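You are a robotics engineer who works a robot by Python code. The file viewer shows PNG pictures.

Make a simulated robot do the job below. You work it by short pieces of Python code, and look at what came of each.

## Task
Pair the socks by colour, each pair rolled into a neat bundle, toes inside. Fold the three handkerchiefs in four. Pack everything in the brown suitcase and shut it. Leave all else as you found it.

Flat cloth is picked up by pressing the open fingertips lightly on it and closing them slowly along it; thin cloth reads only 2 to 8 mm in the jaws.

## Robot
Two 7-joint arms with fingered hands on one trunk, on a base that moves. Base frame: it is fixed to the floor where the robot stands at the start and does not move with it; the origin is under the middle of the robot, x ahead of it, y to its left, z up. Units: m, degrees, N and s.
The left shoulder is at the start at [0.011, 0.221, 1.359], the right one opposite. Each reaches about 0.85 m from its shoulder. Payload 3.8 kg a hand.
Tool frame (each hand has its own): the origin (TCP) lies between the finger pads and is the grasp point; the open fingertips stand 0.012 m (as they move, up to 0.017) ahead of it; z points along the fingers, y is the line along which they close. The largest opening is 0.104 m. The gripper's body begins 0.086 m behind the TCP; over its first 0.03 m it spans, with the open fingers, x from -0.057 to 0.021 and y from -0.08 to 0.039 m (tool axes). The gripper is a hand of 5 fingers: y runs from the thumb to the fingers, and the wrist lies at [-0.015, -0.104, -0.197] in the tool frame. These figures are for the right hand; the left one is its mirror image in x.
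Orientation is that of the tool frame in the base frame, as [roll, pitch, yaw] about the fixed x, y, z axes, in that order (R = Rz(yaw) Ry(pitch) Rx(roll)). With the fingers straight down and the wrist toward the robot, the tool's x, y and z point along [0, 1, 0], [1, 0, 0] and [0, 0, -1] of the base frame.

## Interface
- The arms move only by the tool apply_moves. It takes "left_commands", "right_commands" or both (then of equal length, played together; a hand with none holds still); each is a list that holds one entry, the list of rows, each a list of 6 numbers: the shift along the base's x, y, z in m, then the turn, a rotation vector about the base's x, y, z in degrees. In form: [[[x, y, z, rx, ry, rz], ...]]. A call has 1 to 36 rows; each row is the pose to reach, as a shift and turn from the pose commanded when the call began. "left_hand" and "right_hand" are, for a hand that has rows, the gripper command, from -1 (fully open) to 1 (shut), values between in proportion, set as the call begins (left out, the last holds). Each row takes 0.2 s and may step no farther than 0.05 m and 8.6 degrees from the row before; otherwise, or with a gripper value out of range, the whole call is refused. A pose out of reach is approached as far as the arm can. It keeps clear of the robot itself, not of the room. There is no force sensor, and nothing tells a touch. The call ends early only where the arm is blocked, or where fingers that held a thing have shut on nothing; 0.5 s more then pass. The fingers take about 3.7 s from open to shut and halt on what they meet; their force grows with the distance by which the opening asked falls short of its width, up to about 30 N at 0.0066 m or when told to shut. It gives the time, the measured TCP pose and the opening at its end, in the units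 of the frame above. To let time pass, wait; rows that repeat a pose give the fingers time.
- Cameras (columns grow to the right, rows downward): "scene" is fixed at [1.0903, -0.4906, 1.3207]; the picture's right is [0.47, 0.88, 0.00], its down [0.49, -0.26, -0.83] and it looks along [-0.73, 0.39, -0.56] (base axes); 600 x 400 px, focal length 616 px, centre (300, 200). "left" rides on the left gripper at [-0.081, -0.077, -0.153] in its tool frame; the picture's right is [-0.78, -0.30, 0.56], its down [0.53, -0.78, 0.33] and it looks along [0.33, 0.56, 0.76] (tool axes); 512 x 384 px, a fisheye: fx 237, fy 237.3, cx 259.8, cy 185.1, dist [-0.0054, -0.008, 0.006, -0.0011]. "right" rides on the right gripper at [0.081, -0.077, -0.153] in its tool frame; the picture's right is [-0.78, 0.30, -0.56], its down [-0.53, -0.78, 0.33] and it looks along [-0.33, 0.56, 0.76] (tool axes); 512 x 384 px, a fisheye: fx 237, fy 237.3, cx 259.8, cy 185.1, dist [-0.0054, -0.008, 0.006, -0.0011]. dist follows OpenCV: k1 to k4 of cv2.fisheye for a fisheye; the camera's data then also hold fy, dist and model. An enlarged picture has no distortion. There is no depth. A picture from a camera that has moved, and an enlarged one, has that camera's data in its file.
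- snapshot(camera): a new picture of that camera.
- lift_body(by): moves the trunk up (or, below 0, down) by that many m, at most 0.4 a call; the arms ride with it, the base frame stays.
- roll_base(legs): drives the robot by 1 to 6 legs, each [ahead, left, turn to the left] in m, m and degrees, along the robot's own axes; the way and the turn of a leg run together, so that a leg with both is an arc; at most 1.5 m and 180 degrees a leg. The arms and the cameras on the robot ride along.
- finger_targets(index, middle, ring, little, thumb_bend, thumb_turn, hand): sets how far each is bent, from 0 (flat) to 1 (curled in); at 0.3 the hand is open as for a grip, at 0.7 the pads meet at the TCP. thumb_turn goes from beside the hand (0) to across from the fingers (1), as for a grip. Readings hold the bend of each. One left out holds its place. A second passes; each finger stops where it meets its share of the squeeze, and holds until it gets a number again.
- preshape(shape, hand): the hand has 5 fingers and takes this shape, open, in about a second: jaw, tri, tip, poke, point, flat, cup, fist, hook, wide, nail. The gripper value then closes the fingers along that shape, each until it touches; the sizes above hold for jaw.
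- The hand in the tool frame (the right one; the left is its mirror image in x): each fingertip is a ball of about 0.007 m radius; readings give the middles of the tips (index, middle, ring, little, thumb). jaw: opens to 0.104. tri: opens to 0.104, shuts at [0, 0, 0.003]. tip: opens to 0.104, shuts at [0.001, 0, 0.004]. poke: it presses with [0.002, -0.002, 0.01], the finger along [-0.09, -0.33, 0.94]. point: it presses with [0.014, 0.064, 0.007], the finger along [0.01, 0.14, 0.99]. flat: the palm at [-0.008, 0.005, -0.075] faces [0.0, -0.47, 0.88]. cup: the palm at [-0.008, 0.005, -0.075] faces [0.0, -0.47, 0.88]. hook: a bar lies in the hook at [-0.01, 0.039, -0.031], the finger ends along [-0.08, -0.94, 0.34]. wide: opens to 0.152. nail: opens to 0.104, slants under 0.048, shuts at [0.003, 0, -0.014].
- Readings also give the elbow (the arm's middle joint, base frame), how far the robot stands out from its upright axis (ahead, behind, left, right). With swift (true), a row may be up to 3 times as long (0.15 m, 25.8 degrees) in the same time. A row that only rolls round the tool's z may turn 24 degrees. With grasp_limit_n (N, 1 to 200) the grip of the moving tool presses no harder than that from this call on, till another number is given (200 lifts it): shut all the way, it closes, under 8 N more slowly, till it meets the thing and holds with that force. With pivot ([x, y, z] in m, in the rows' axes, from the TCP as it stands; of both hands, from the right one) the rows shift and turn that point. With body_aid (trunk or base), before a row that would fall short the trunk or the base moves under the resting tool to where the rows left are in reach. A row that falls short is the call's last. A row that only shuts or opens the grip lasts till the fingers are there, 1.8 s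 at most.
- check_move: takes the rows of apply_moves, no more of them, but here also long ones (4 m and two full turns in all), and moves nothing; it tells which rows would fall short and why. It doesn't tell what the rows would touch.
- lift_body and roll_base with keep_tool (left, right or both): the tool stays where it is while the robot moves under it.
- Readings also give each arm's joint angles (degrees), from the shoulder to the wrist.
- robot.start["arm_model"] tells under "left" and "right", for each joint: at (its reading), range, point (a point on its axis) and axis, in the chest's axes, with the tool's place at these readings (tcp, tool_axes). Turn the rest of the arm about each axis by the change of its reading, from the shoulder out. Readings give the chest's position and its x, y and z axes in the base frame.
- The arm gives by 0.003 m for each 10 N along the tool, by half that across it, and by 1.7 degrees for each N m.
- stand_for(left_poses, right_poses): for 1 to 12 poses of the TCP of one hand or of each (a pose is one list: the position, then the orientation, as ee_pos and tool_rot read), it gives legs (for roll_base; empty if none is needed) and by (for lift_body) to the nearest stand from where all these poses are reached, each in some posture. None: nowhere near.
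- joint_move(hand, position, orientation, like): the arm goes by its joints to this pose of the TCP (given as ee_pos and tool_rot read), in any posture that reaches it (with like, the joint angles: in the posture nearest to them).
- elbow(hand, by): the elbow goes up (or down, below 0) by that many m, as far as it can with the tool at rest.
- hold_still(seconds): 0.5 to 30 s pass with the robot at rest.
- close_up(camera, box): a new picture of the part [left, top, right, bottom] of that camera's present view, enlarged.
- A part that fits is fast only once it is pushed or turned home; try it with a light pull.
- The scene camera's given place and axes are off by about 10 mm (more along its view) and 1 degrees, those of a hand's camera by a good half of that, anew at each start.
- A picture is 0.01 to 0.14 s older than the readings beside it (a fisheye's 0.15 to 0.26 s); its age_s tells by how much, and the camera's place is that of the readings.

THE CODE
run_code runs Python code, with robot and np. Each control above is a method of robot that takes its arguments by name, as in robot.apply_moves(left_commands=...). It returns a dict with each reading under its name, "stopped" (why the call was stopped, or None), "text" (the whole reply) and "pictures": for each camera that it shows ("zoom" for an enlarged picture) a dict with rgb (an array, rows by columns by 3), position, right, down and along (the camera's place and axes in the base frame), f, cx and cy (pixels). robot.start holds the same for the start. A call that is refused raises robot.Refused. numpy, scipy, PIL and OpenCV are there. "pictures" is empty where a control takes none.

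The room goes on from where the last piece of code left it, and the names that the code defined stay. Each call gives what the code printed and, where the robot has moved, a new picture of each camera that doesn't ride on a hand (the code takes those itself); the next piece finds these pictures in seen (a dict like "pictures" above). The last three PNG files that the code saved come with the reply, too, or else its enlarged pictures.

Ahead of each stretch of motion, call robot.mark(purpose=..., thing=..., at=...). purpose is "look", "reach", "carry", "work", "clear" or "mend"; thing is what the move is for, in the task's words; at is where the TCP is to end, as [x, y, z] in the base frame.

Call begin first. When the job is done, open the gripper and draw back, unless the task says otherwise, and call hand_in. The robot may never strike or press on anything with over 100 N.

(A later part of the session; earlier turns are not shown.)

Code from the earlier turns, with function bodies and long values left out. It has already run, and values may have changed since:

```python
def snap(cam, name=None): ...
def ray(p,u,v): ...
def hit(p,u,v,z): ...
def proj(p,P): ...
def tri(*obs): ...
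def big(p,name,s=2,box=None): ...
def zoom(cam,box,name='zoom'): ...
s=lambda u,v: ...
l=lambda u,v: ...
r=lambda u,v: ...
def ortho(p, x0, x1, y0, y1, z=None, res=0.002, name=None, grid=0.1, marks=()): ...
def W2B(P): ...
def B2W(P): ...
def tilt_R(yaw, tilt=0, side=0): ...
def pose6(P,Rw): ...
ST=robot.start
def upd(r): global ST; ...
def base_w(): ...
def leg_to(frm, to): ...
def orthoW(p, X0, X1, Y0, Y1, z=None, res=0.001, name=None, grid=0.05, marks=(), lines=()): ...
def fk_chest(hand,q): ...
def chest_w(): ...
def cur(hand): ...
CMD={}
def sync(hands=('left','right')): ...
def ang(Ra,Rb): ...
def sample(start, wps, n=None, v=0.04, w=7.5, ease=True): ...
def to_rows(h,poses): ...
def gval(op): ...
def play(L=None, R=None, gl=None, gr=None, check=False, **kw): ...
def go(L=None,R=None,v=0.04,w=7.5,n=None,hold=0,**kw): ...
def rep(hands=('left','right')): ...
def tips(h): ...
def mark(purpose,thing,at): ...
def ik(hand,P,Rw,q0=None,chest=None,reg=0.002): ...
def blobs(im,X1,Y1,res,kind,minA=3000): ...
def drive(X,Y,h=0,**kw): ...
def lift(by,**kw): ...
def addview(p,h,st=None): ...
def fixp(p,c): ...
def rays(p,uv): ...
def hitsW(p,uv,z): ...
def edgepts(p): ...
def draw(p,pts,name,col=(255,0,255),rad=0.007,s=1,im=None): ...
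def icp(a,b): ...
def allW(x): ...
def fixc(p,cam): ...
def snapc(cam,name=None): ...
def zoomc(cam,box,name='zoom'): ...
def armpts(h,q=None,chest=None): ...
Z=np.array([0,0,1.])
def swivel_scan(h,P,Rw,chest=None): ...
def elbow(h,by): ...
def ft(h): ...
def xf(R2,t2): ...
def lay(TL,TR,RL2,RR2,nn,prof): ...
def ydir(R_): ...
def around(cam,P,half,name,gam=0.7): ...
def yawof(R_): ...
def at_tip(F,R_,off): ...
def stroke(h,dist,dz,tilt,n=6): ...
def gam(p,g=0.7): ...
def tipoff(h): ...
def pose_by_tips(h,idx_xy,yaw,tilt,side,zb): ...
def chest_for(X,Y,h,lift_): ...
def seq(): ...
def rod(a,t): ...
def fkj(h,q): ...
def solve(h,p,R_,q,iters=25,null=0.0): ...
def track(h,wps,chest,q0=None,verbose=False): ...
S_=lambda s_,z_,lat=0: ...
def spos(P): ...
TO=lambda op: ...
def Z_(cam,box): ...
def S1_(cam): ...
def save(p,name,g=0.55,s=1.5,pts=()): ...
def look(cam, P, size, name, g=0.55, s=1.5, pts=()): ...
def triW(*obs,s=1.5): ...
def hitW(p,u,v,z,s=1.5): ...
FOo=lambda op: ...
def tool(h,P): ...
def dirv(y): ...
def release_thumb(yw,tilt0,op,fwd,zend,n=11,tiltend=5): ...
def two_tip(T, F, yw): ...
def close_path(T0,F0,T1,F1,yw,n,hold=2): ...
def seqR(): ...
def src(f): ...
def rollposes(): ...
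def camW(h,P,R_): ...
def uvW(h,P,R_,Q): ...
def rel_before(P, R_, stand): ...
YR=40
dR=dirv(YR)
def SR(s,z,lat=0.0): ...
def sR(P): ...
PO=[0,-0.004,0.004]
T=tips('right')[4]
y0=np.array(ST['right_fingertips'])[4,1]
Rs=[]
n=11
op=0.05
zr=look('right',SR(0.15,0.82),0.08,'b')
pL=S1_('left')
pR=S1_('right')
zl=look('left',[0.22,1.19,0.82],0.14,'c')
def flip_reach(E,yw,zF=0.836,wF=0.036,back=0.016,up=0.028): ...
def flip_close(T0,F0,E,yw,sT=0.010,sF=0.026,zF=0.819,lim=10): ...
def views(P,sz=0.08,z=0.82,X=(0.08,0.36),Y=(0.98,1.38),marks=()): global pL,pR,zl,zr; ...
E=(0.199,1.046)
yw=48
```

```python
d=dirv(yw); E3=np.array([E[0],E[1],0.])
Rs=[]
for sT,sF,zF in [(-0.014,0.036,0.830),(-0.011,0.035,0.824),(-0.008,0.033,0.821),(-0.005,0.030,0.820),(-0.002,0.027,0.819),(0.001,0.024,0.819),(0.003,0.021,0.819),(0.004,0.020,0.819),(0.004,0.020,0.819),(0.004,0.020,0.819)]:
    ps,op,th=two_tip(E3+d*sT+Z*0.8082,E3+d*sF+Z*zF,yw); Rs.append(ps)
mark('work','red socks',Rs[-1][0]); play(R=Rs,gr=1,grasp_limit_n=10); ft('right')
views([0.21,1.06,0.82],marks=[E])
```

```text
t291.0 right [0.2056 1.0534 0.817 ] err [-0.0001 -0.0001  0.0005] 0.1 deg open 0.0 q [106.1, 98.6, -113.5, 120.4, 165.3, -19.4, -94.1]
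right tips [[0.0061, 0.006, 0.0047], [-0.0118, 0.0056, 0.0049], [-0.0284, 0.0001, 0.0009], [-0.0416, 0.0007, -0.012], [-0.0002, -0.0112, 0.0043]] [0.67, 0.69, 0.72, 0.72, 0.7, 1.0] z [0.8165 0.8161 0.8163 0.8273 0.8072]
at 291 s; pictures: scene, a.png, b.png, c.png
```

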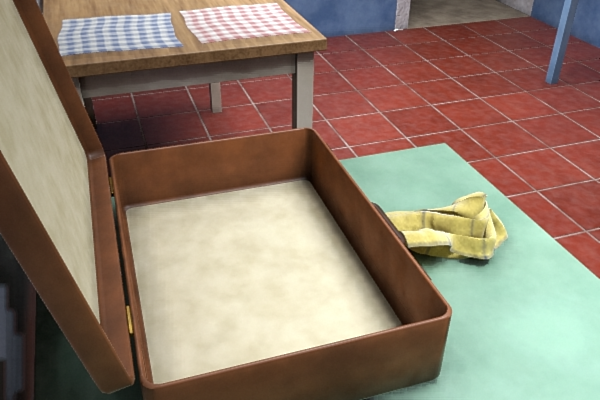

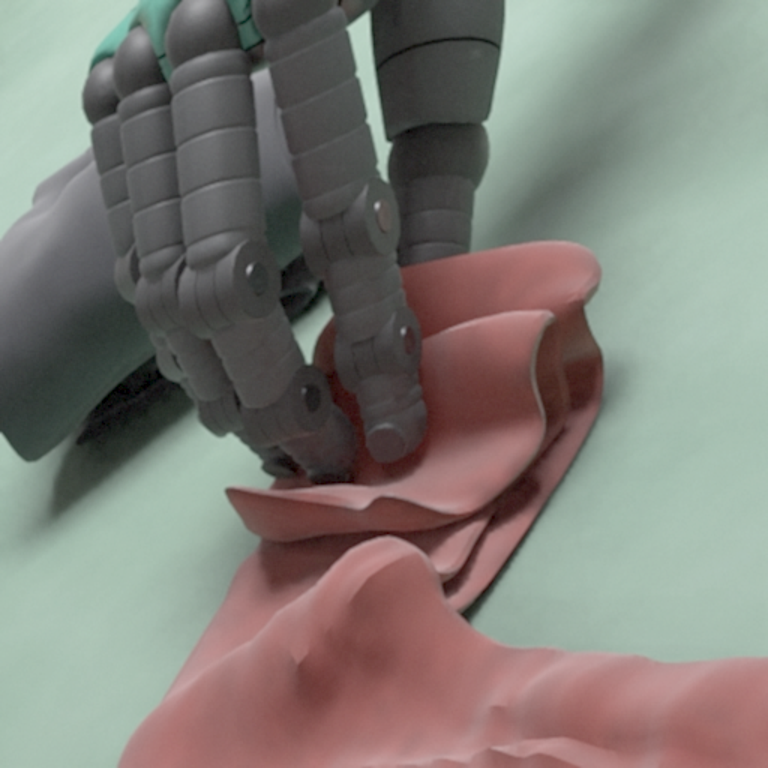

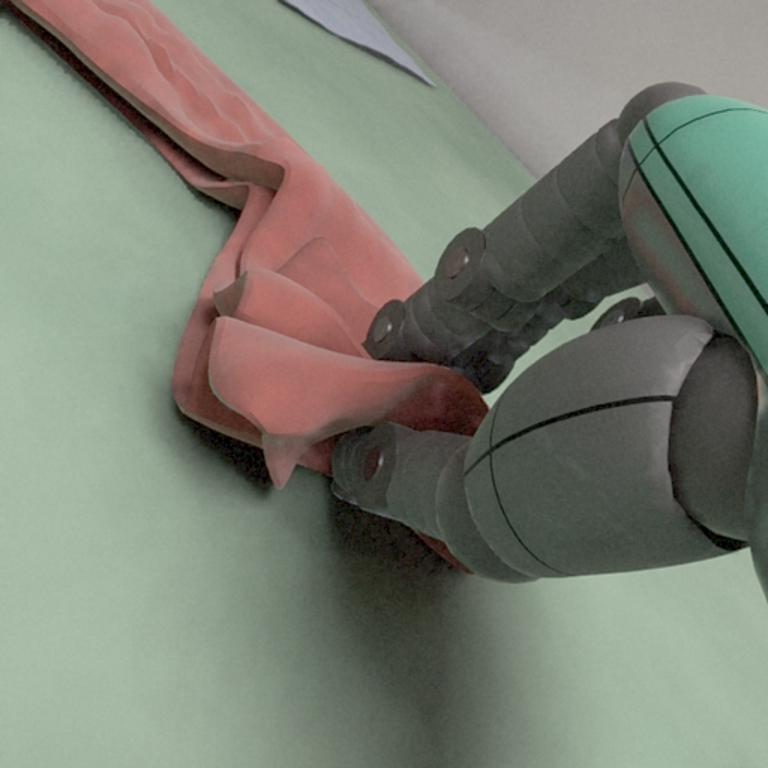

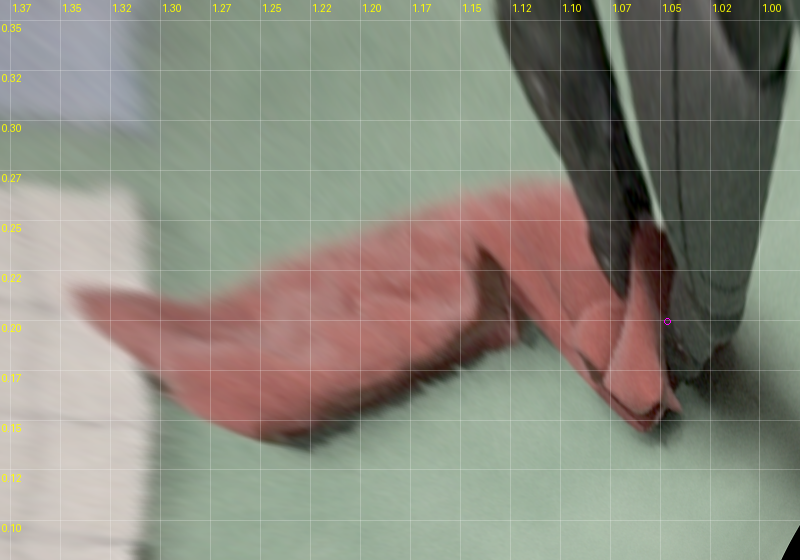

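```python
P,R_=CMD['right']; Pp=P+R_@np.array(PO); print(Pp)
B=np.r_[Pp[:2],0]-dirv(75)*0.025
wp=[at_tip(B+Z*0.830,tilt_R(52,-18),PO),at_tip(B+dirv(60)*0.02+Z*0.850,tilt_R(60,18),PO),at_tip(B+dirv(62)*0.048+Z*0.852,tilt_R(68,42),PO),at_tip(B+dirv(64)*0.064+Z*0.840,tilt_R(72,56),PO)]
mark('work','red socks',wp[-1][0])
go(R=wp,v=0.02)
ft('right'); print(tips('right').round(3))
views([0.225,1.08,0.83])
```

```text
[0.205  1.0527 0.8109]
t294.3 right [0.229  1.0915 0.8397] err [0.0007 0.0002 0.0008] 0.1 deg open 0.0 q [110.0, 36.2, -98.7, 86.7, 88.3, -102.5, -18.7]
right tips [[0.0059, 0.0043, 0.005], [-0.0118, 0.0056, 0.0049], [-0.0284, 0.0005, 0.0004], [-0.0416, 0.0007, -0.012], [-0.0001, -0.0131, 0.0053]] [0.68, 0.7, 0.72, 0.72, 0.7, 1.0] z [0.8333 0.8323 0.839  0.8458 0.8476]
[[0.223 1.092 0.833]
 [0.24  1.087 0.832]
 [0.256 1.083 0.839]
 [0.272 1.088 0.846]
 [0.225 1.08  0.848]]
at 295 s; pictures: scene, a.png, b.png, c.png
```

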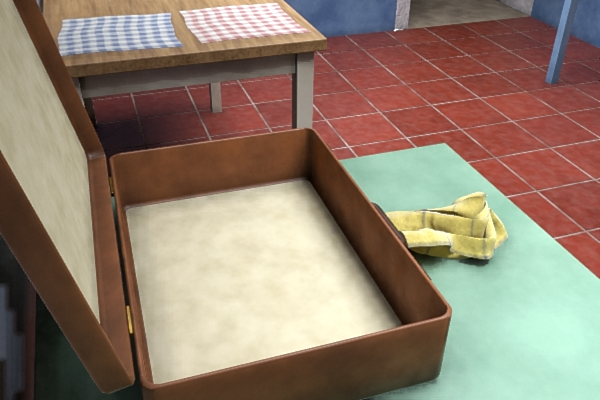

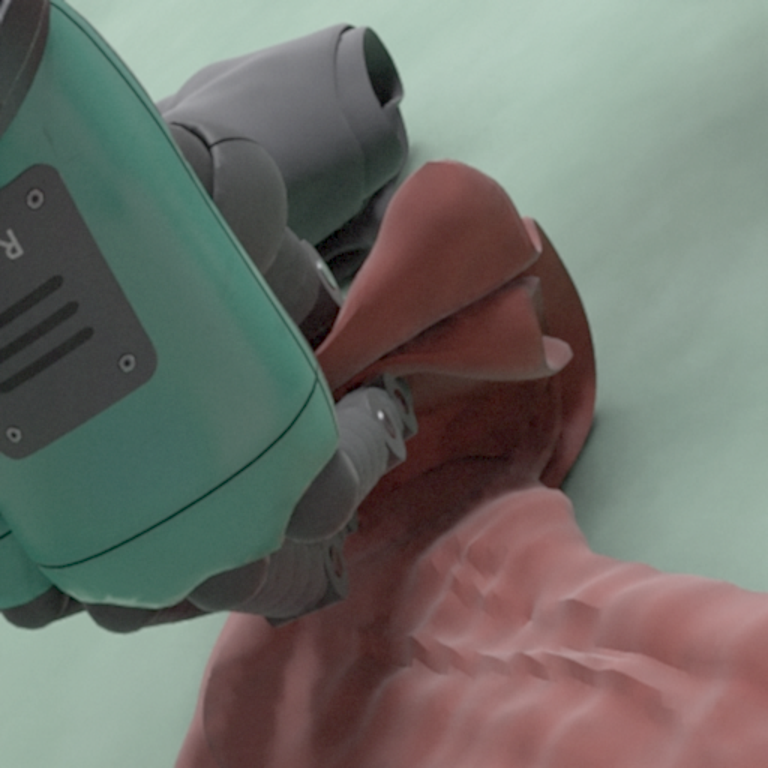

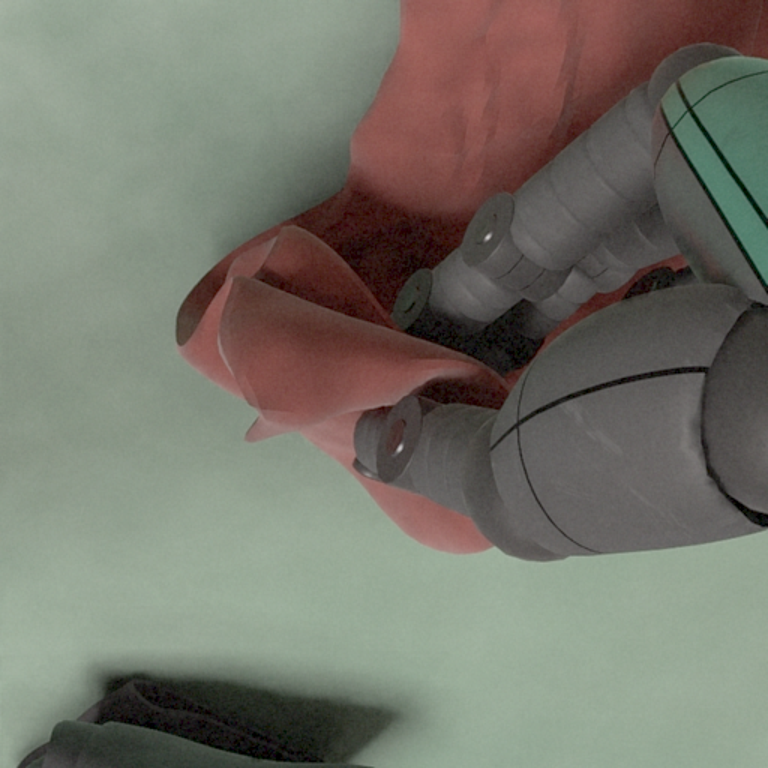

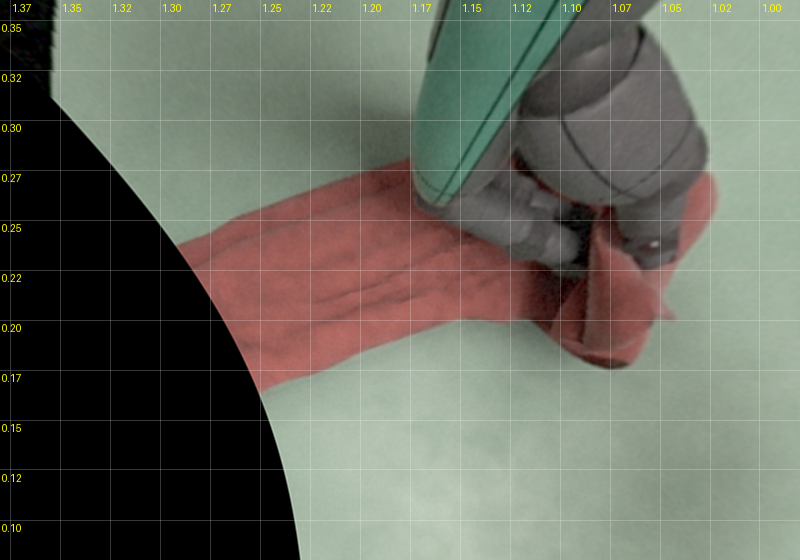

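```python
def release2(yw,tilt0,op=0.045,fwd=0.010,zend=0.826,zmin=0.822,n=10,dyaw=0,tiltend=-8):
    T=tips('right')[4]; y0=np.array(ST['right_fingertips'])[4,1]; Rs=[]
    for i in range(n):
        t=(i+1)/n; opi=min(op,0.028*0.2*max(0,i+1-0.8))
        Tp=T+dirv(yw)*fwd*min(1,t*1.5); Tp[2]=np.interp(t,[0,0.2,0.7,1],[T[2],T[2]-0.3*(T[2]-zend),zend+0.002,zend])
        thmax=np.degrees(np.arcsin(np.clip((Tp[2]-zmin)/(opi+0.017),-1,1)))
        th=max(tilt0-8*(i+1),min(np.interp(t,[0,0.5,1],[tilt0,16,tiltend]),thmax))
        R_=tilt_R(yw+dyaw*t,th); P,_=at_tip(Tp,R_,[0,y0+(-(op/2+0.008)-y0)*opi/op,0.003])
        zf=(P+R_@FOo(opi))[2]
        if zf<zmin: P=P+Z*(zmin-zf)
        Rs.append((P,R_))
    return Rs
wp=[at_tip([0.231,1.102,0.839],tilt_R(80,56),PO),at_tip([0.232,1.113,0.833],tilt_R(87,52),PO)]
mark('work','red socks',wp[-1][0])
go(R=wp,v=0.015)
Rs=release2(87,52,dyaw=8)
play(R=Rs,gr=gval(0.045),grasp_limit_n=200)
print(tips('right').round(3))
views([0.23,1.11,0.83])
```

```text
t296.1 right [0.2328 1.1188 0.8322] err [ 0.0005  0.0002 -0.0001] 0.1 deg open 0.0 q [109.1, 35.8, -97.2, 91.6, 86.2, -98.3, -28.0]
Traceback (most recent call last):
  File "code132", line 17, in <module>
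    play(R=Rs,gr=gval(0.045),grasp_limit_n=200)
    ~~~~^^^^^^^^^^^^^^^^^^^^^^^^^^^^^^^^^^^^^^^
  File "code17", line 40, in play
    r=upd(robot.apply_moves(**a,**kw))
          ~~~~~~~~~~~~~~~~~^^^^^^^^^^
Refused: row 2 steps farther than a row can; nothing moved
at 296 s; pictures: scene
```

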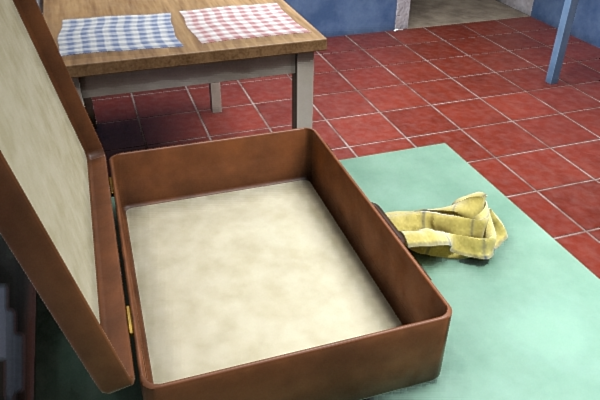

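```python
def release2(yw,tilt0,op=0.045,fwd=0.010,zend=0.826,zmin=0.822,n=10,dyaw=0,tiltend=-8):
    T=tips('right')[4]; y0=np.array(ST['right_fingertips'])[4,1]; Rs=[]; thp=tilt0
    for i in range(n):
        t=(i+1)/n; opi=min(op,0.028*0.2*max(0,i+1-0.8))
        Tp=T+dirv(yw)*fwd*min(1,t*1.5); Tp[2]=np.interp(t,[0,0.2,0.7,1],[T[2],T[2]-0.3*(T[2]-zend),zend+0.002,zend])
        thmax=np.degrees(np.arcsin(np.clip((Tp[2]-zmin)/(opi+0.017),-1,1)))
        th=max(thp-8.2,min(np.interp(t,[0,0.5,1],[tilt0,16,tiltend]),thmax)); thp=th
        R_=tilt_R(yw+dyaw*t,th); P,_=at_tip(Tp,R_,[0,y0+(-(op/2+0.008)-y0)*opi/op,0.003])
        zf=(P+R_@FOo(opi))[2]
        if zf<zmin: P=P+Z*(zmin-zf)
        Rs.append((P,R_))
    return Rs
Rs=release2(87,52,dyaw=8)
play(R=Rs,gr=gval(0.045),grasp_limit_n=200)
print(tips('right').round(3))
views([0.23,1.11,0.83])
```

```text
t301.6 right [0.2287 1.1458 0.8334] err [ 0.0003 -0.      0.0002] 0.0 deg open 0.0449 q [91.6, 61.2, -78.1, 95.3, 123.6, -68.4, -65.6]
[[0.22  1.176 0.833]
 [0.237 1.177 0.834]
 [0.254 1.177 0.837]
 [0.267 1.18  0.849]
 [0.231 1.116 0.825]]
at 302 s; pictures: scene, a.png, b.png, c.png
```

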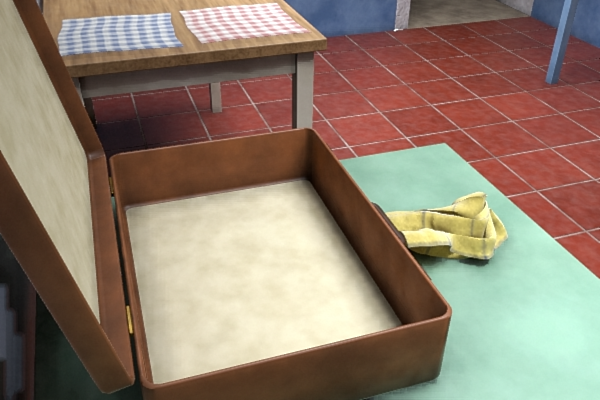

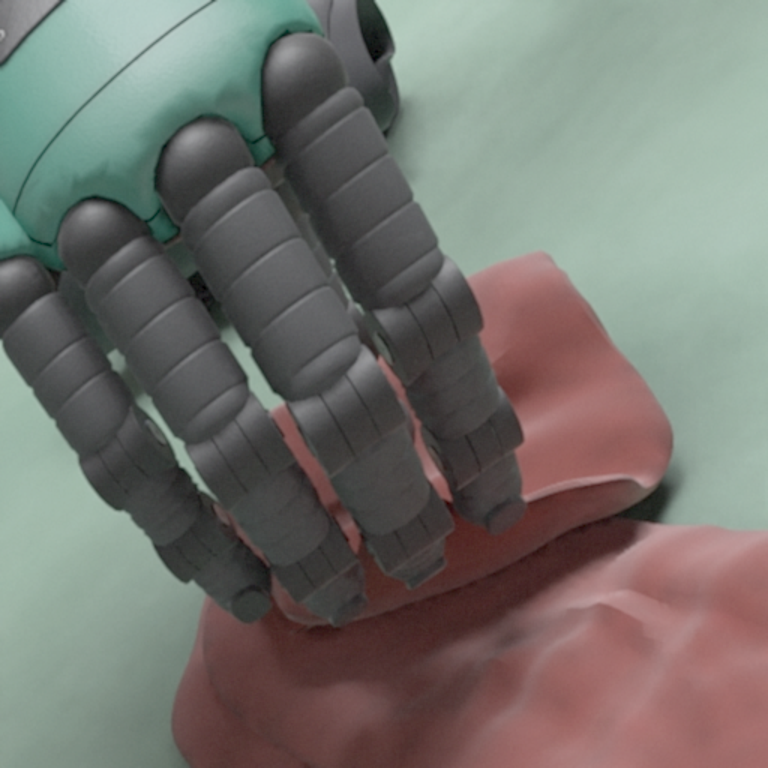

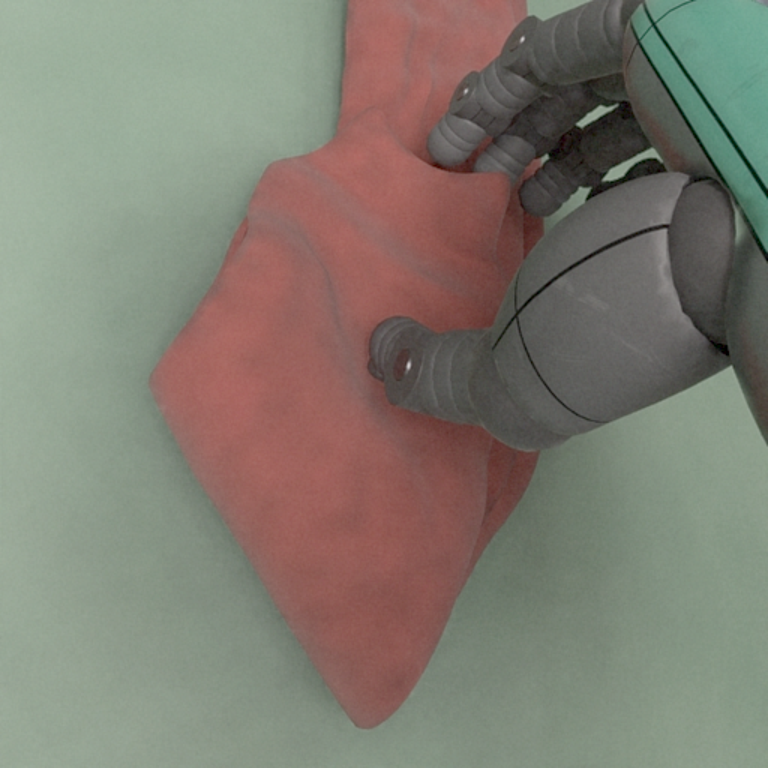

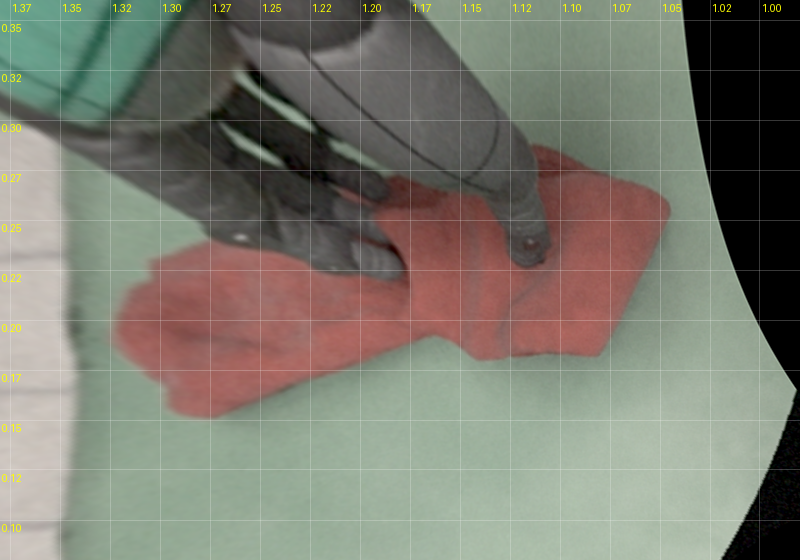

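```python
T=np.array([0.229,1.113,0.824]); 
def TF(T,yw,dist,zF): return two_tip(T,np.r_[(T+dirv(yw)*dist)[:2],zF],yw)
mark('mend','red socks',[0.231,1.13,0.825])
Rs=[TF(T,94,0.061,0.840)[0],TF(T,92,0.059,0.847)[0],TF(T,90,0.057,0.853)[0]]
play(R=Rs)
Rs=[TF(T,88,0.052,0.854)[0],TF(T,86,0.046,0.852)[0],TF(T,85,0.041,0.845)[0],TF(T,84,0.040,0.839)[0],TF(T,84,0.040,0.834)[0],TF(T-Z*0.001,84,0.040,0.828)[0],TF(T-Z*0.002,84,0.040,0.8225)[0]]
print([round(ang(a[1],b[1]),1) for a,b in zip(Rs[:-1],Rs[1:])])
play(R=Rs,gr=gval(0.025))
print(tips('right').round(3))
views([0.23,1.12,0.83])
```

```text
t302.6 right [0.2292 1.14   0.8417] err [0.0002 0.0001 0.0001] 0.3 deg open 0.0449 q [79.9, 67.2, -71.1, 93.8, 142.9, -62.1, -80.0]
[np.float64(2.4), np.float64(4.3), np.float64(6.6), np.float64(6.5), np.float64(6.9), np.float64(6.4)]
t304.3 right [0.2316 1.1332 0.8257] err [ 0.0005  0.0003 -0.    ] 0.2 deg open 0.0238 q [93.6, 63.8, -80.0, 101.0, 112.8, -64.1, -50.1]
[[0.228 1.153 0.822]
 [0.245 1.151 0.822]
 [0.261 1.15  0.826]
 [0.276 1.151 0.838]
 [0.23  1.113 0.822]]
at 304 s; pictures: scene, a.png, b.png, c.png
```

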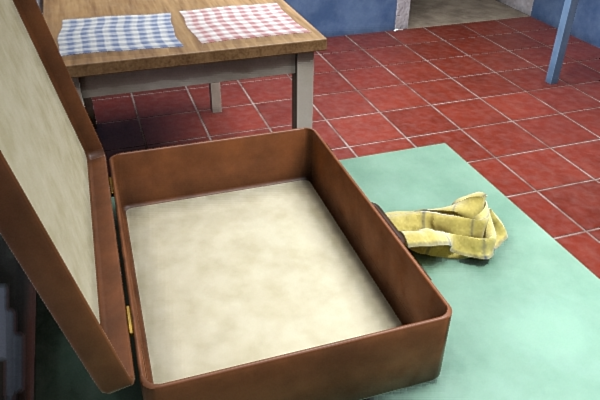

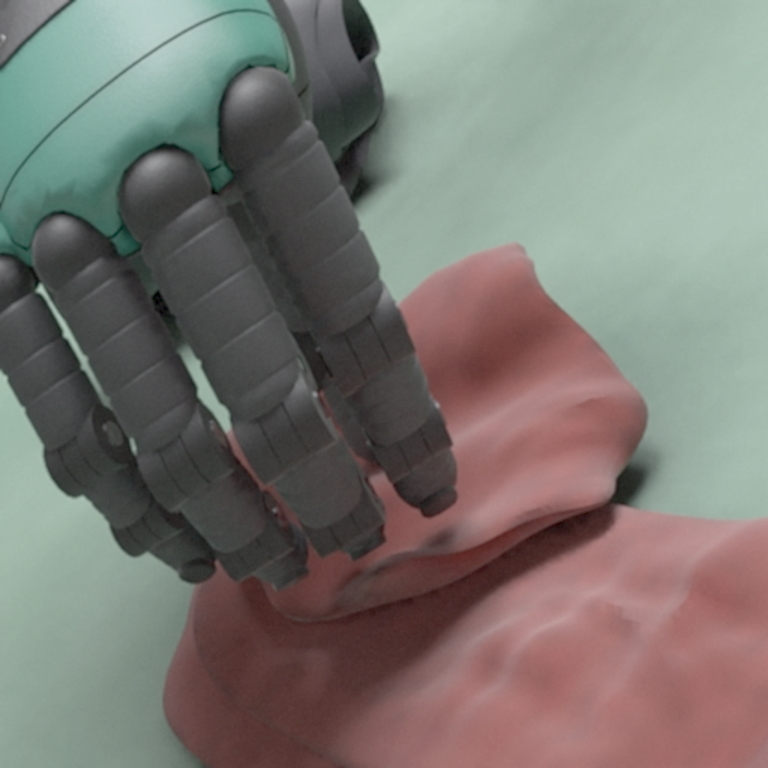

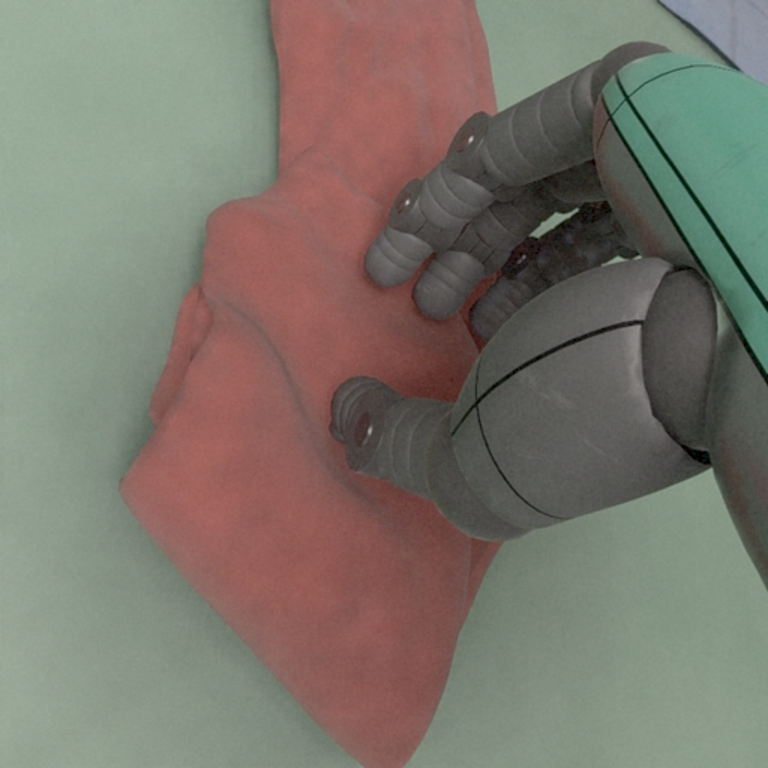

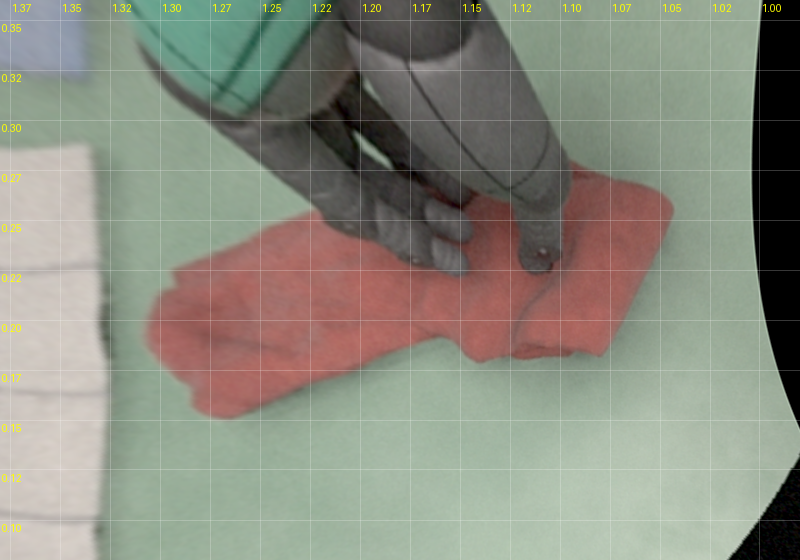

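```python
T=np.array([0.2295,1.114,0.8195])
Rs=[TF(T+dirv(84)*0.001*i,84,dd,0.8195)[0] for i,dd in enumerate([0.038,0.033,0.027,0.021,0.016,0.015])]
Rs+=[Rs[-1]]*2
play(R=Rs,gr=1,grasp_limit_n=10); ft('right')
P,R_=CMD['right']; Pp=P+R_@np.array(PO); print(Pp)
go(R=[at_tip([0.228,1.112,0.836],tilt_R(84,8),PO),at_tip([0.226,1.098,0.848],tilt_R(83,20),PO)],v=0.015)
views([0.23,1.11,0.83])
```

```text
t306.0 right [0.2313 1.1272 0.8233] err [0.0005 0.0007 0.0003] 0.3 deg open 0.0 q [93.3, 64.1, -79.9, 100.8, 112.6, -64.7, -50.6]
right tips [[0.0067, 0.0034, 0.0037], [-0.0111, 0.0018, 0.005], [-0.028, -0.0003, 0.0001], [-0.0438, 0.0022, -0.0112], [0.0004, -0.0091, 0.0037]] [0.7, 0.71, 0.72, 0.72, 0.7, 1.0] z [0.8196 0.8183 0.8232 0.8345 0.8196]
[0.2304 1.1225 0.819 ]
t307.3 right [0.2265 1.1036 0.8503] err [-0.0001  0.0005 -0.0001] 0.2 deg open 0.0 q [103.6, 57.9, -84.5, 100.8, 100.3, -80.5, -36.8]
at 307 s; pictures: scene, a.png, b.png, c.png
```

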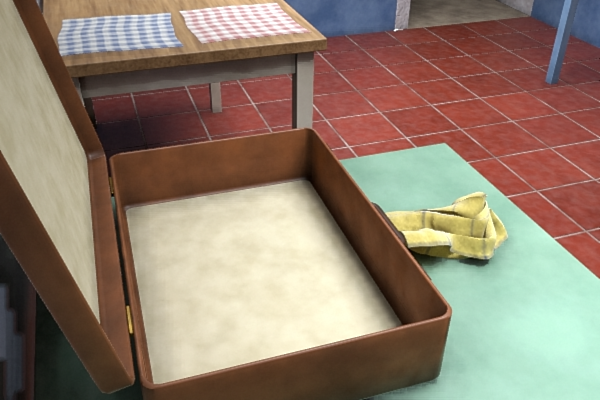

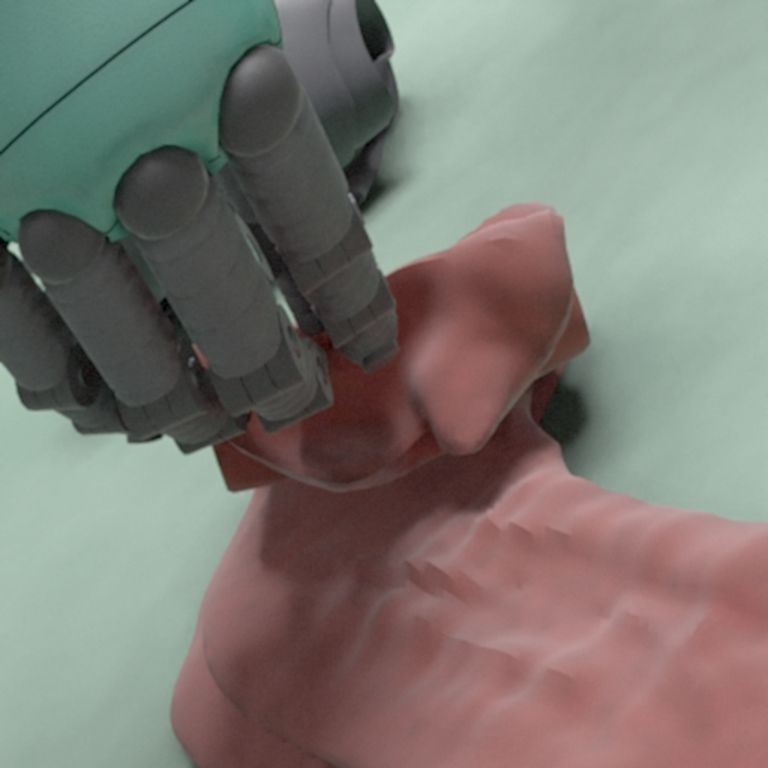

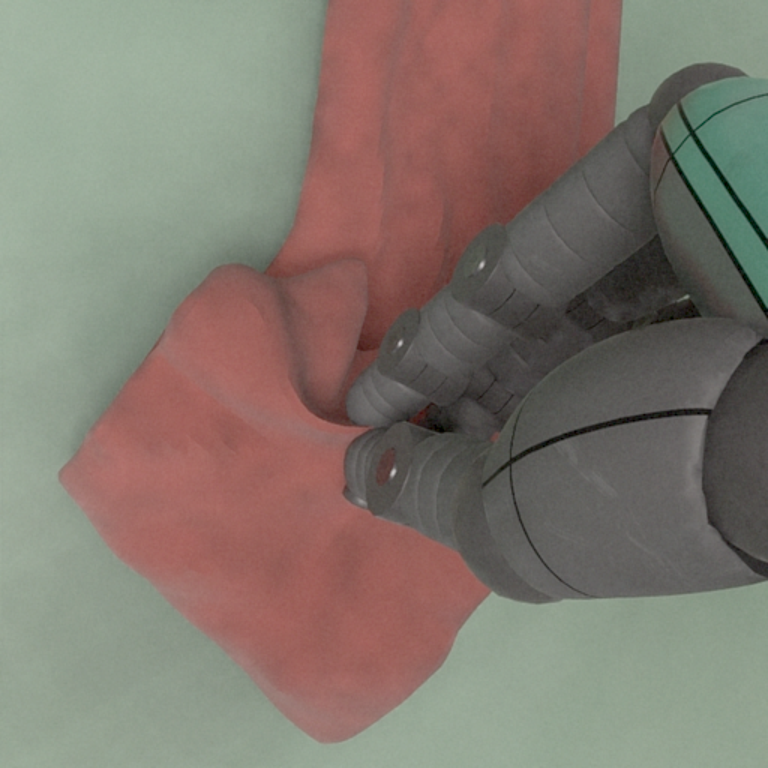

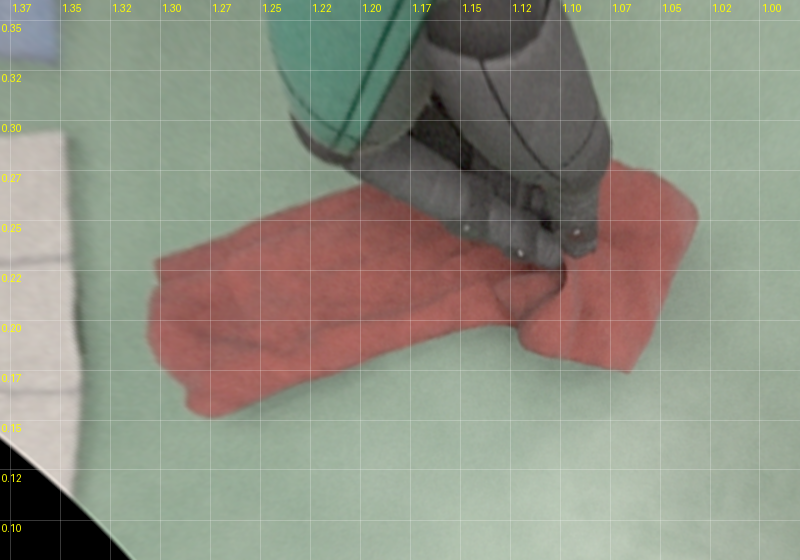

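```python
print(ST['time_s'],cur('right')[0])
mark('work','red socks',[0.213,1.06,0.84])
go(R=[at_tip([0.219,1.072,0.852],tilt_R(79,44),PO),at_tip([0.213,1.054,0.846],tilt_R(76,58),PO),at_tip([0.214,1.057,0.837],tilt_R(76,58),PO)],v=0.015)
print(tips('right').round(3))
views([0.215,1.06,0.825],sz=0.07,Y=(0.94,1.34))
```

```text
307.3 [0.2265 1.1036 0.8503]
t309.1 right [0.2151 1.0629 0.8355] err [-0.0003  0.0005 -0.0002] 0.4 deg open 0.0 q [108.3, 41.7, -97.4, 93.2, 84.6, -104.0, -21.4]
[[0.21  1.062 0.829]
 [0.226 1.056 0.831]
 [0.242 1.056 0.836]
 [0.26  1.062 0.84 ]
 [0.213 1.056 0.84 ]]
at 309 s; pictures: scene, a.png, b.png, c.png
```

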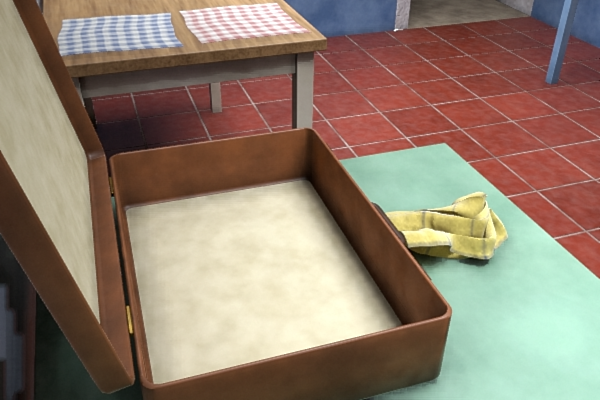

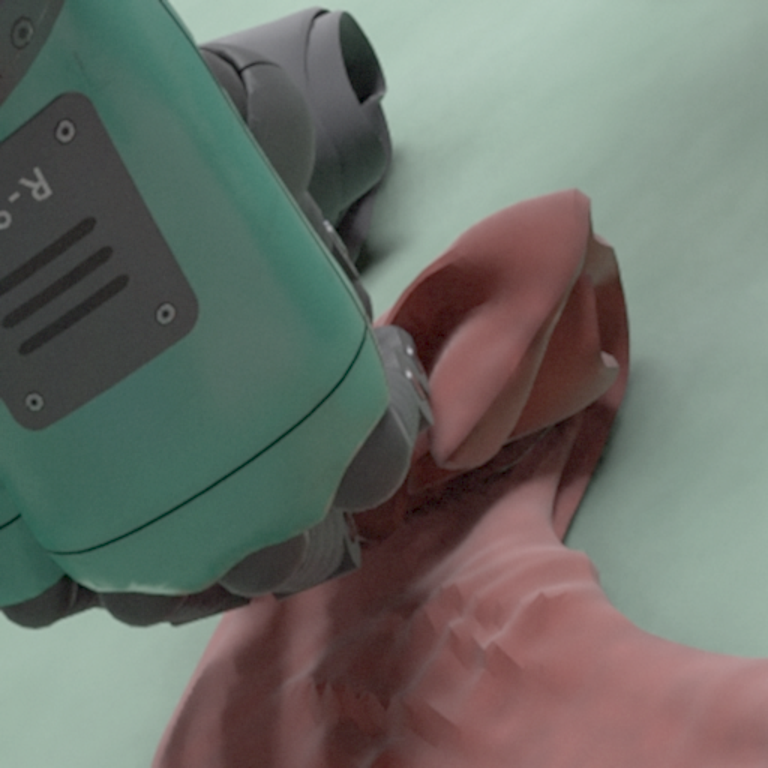

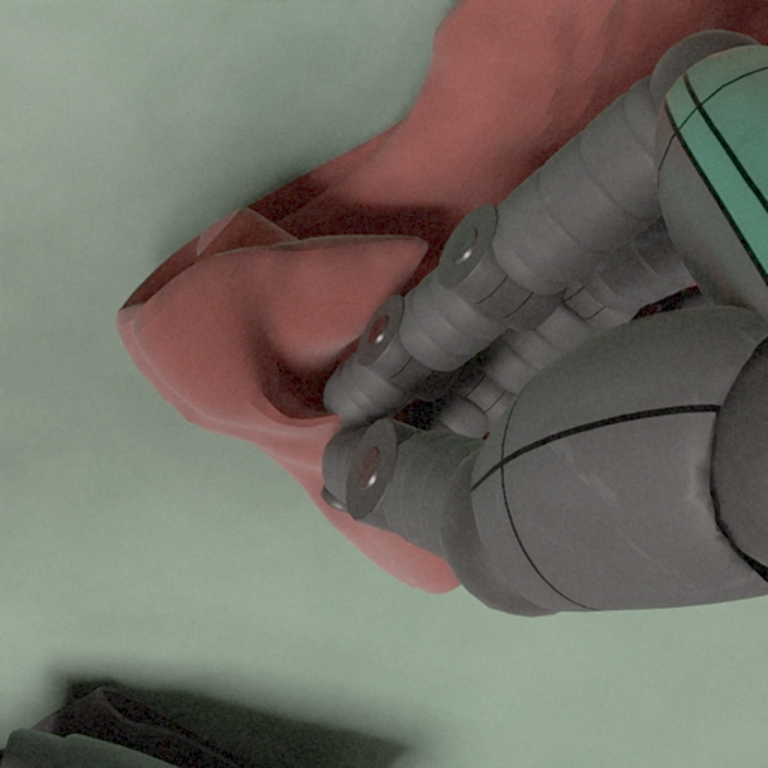

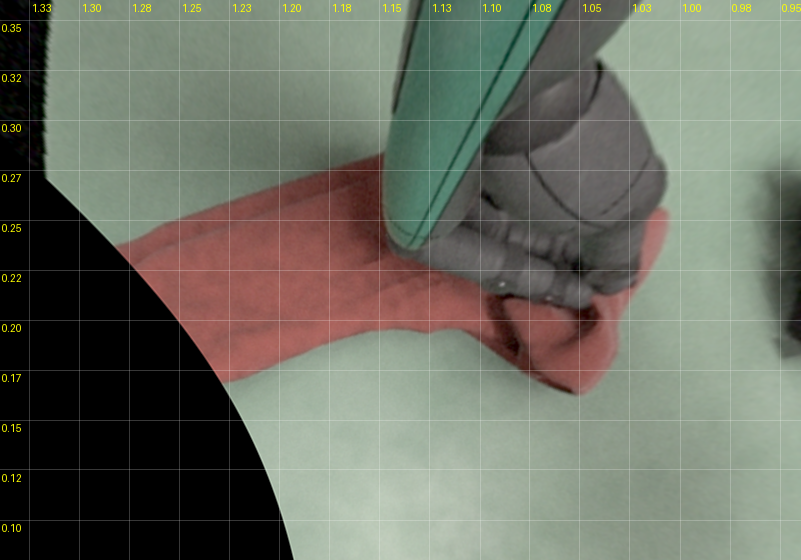

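```python
print('tip',triW((zl,447,466),(zr,427,243)))
print('apex',triW((zl,581,190),(zr,135,325)),triW((zl,581,190),(zr,190,418)))
print('topfold',triW((zl,612,360),(zr,240,210)))
print('rear',triW((zl,615,255),(zr,120,312)))
print('inner corner',triW((zl,556,540),(zr,400,125)))
```

```text
tip (array([0.2104, 1.0879, 0.8184]), array([0.0008, 0.0008]))
apex (array([0.1653, 1.0598, 0.8345]), array([0.0003, 0.0003])) (array([0.1724, 1.0505, 0.8356]), array([0.0096, 0.0096]))
topfold (array([0.1761, 1.0765, 0.8105]), array([0.0012, 0.0012]))
rear (array([0.1629, 1.0474, 0.8145]), array([0.0004, 0.0004]))
inner corner (array([0.2005, 1.1003, 0.798 ]), array([0.0006, 0.0006]))
at 309 s; pictures: none, as the robot has not moved
```

```python
Ft=np.array([0.218,1.060,0.829]); y0=np.array(ST['right_fingertips'])[:2,1].mean()
op=0.060; Rs=[]; n=12
for i in range(n):
    t=(i+1)/n; opi=min(op,0.028*0.2*max(0,i+1-0.8))
    F=Ft+np.array([0.001,0.006,0])*t; F[2]=np.interp(t,[0,0.3,1],[0.829,0.822,0.821])
    th=np.interp(t,[0,0.3,0.75,1],[58,45,28,16])
    Rs.append(at_tip(F,tilt_R(76-8*t,th),[-0.002,y0+(op/2+0.007-y0)*opi/op,0.004]))
mark('reach','red socks',Rs[-1][0])
play(R=Rs,gr=gval(op),grasp_limit_n=200)
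print(tips('right').round(3))
views([0.215,1.05,0.82],sz=0.08,Y=(0.94,1.34),z=0.815)
```

```text
t311.9 right [0.2048 1.0348 0.8355] err [0.0005 0.     0.0005] 0.2 deg open 0.0621 q [101.7, 73.8, -85.4, 107.9, 100.3, -73.4, -31.4]
[[0.214 1.07  0.821]
 [0.228 1.062 0.822]
 [0.243 1.058 0.826]
 [0.259 1.057 0.836]
 [0.191 1.    0.843]]
at 312 s; pictures: scene, a.png, b.png, c.png
```

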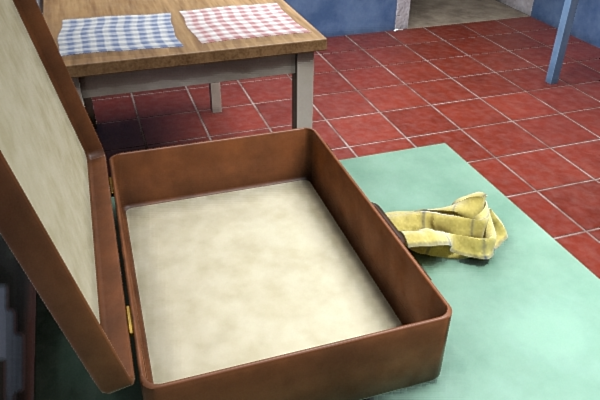

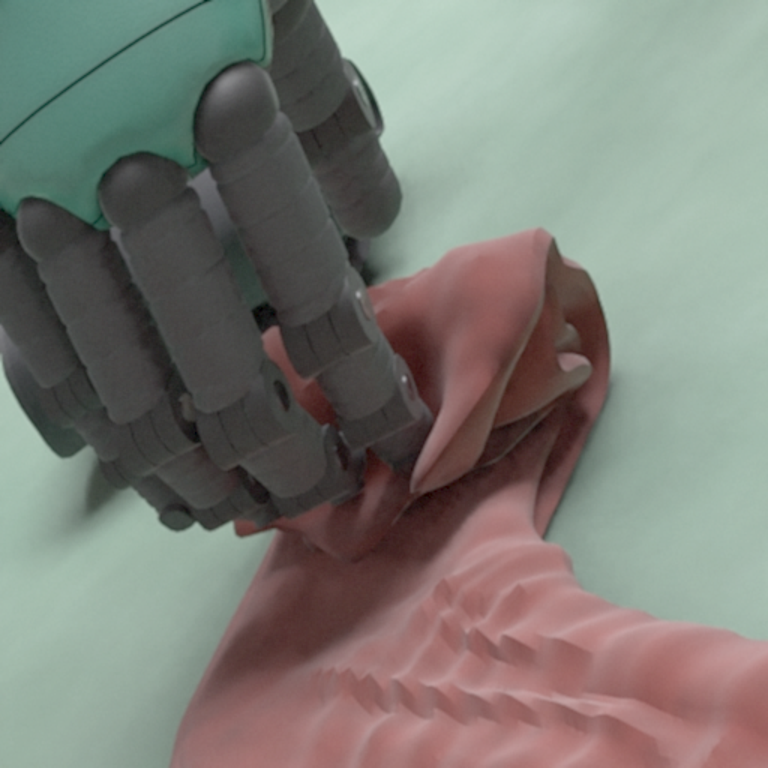

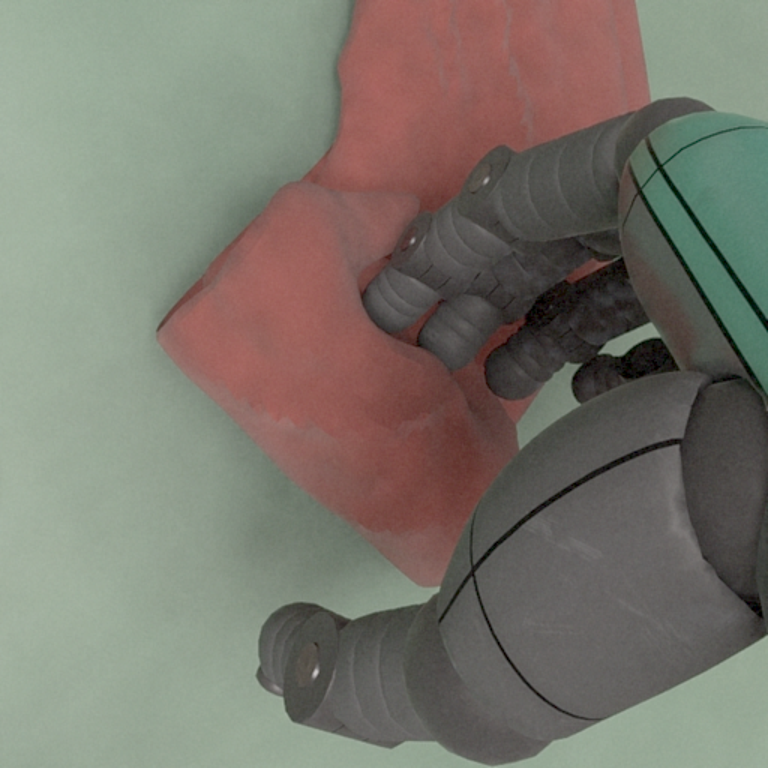

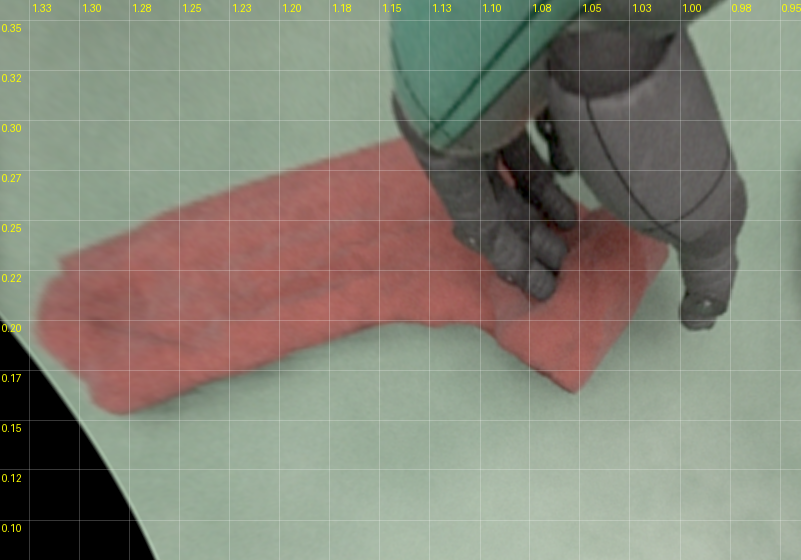

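```python
yw=62; d=dirv(yw); Fc=np.array([0.2195,1.066,0])
def TF2(sT,zT,sF,zF,yw_=None):
    y=yw if yw_ is None else yw_
    return two_tip(Fc+dirv(y)*sT+Z*zT,Fc+dirv(y)*sF+Z*zF,y)[0]
Rs=[TF2(-0.070,0.836,0.001,0.823,67),TF2(-0.069,0.829,0.002,0.825,65),TF2(-0.066,0.822,0.002,0.827,64),TF2(-0.063,0.815,0.002,0.829,63),TF2(-0.060,0.810,0.001,0.829),TF2(-0.058,0.8082,0.0,0.829)]
play(R=Rs,gr=gval(0.047))
Rs=close_path(Fc-d*0.058+Z*0.8080,Fc+Z*0.829,Fc-d*0.022+Z*0.8080,Fc-d*0.005+Z*0.8205,yw,9)
mark('work','red socks',Rs[-1][0]); play(R=Rs,gr=1,grasp_limit_n=10); ft('right')
print(tips('right').round(3))
views([0.215,1.06,0.82],sz=0.07,Y=(0.94,1.34),z=0.815)
```

```text
t313.7 right [0.2052 1.0392 0.8223] err [-0.0001 -0.0002  0.0004] 0.2 deg open 0.0464 q [88.7, 91.7, -86.7, 111.8, 137.7, -40.1, -67.5]
t315.9 right [0.2121 1.0521 0.8184] err [-0.0001 -0.0002  0.0013] 4.1 deg open 0.0 q [85.1, 91.2, -90.3, 109.0, 164.3, -36.8, -94.8]
right tips [[0.0055, 0.008, 0.0054], [-0.0109, 0.0034, 0.0051], [-0.0281, 0.0004, 0.0008], [-0.0422, 0.002, -0.0114], [0.0017, -0.0159, 0.0037]] [0.67, 0.7, 0.71, 0.72, 0.69, 1.0] z [0.8181 0.8159 0.818  0.8293 0.8068]
[[0.212 1.063 0.818]
 [0.224 1.052 0.816]
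 [0.237 1.04  0.818]
 [0.247 1.028 0.829]
 [0.205 1.043 0.807]]
at 316 s; pictures: scene, a.png, b.png, c.png
```

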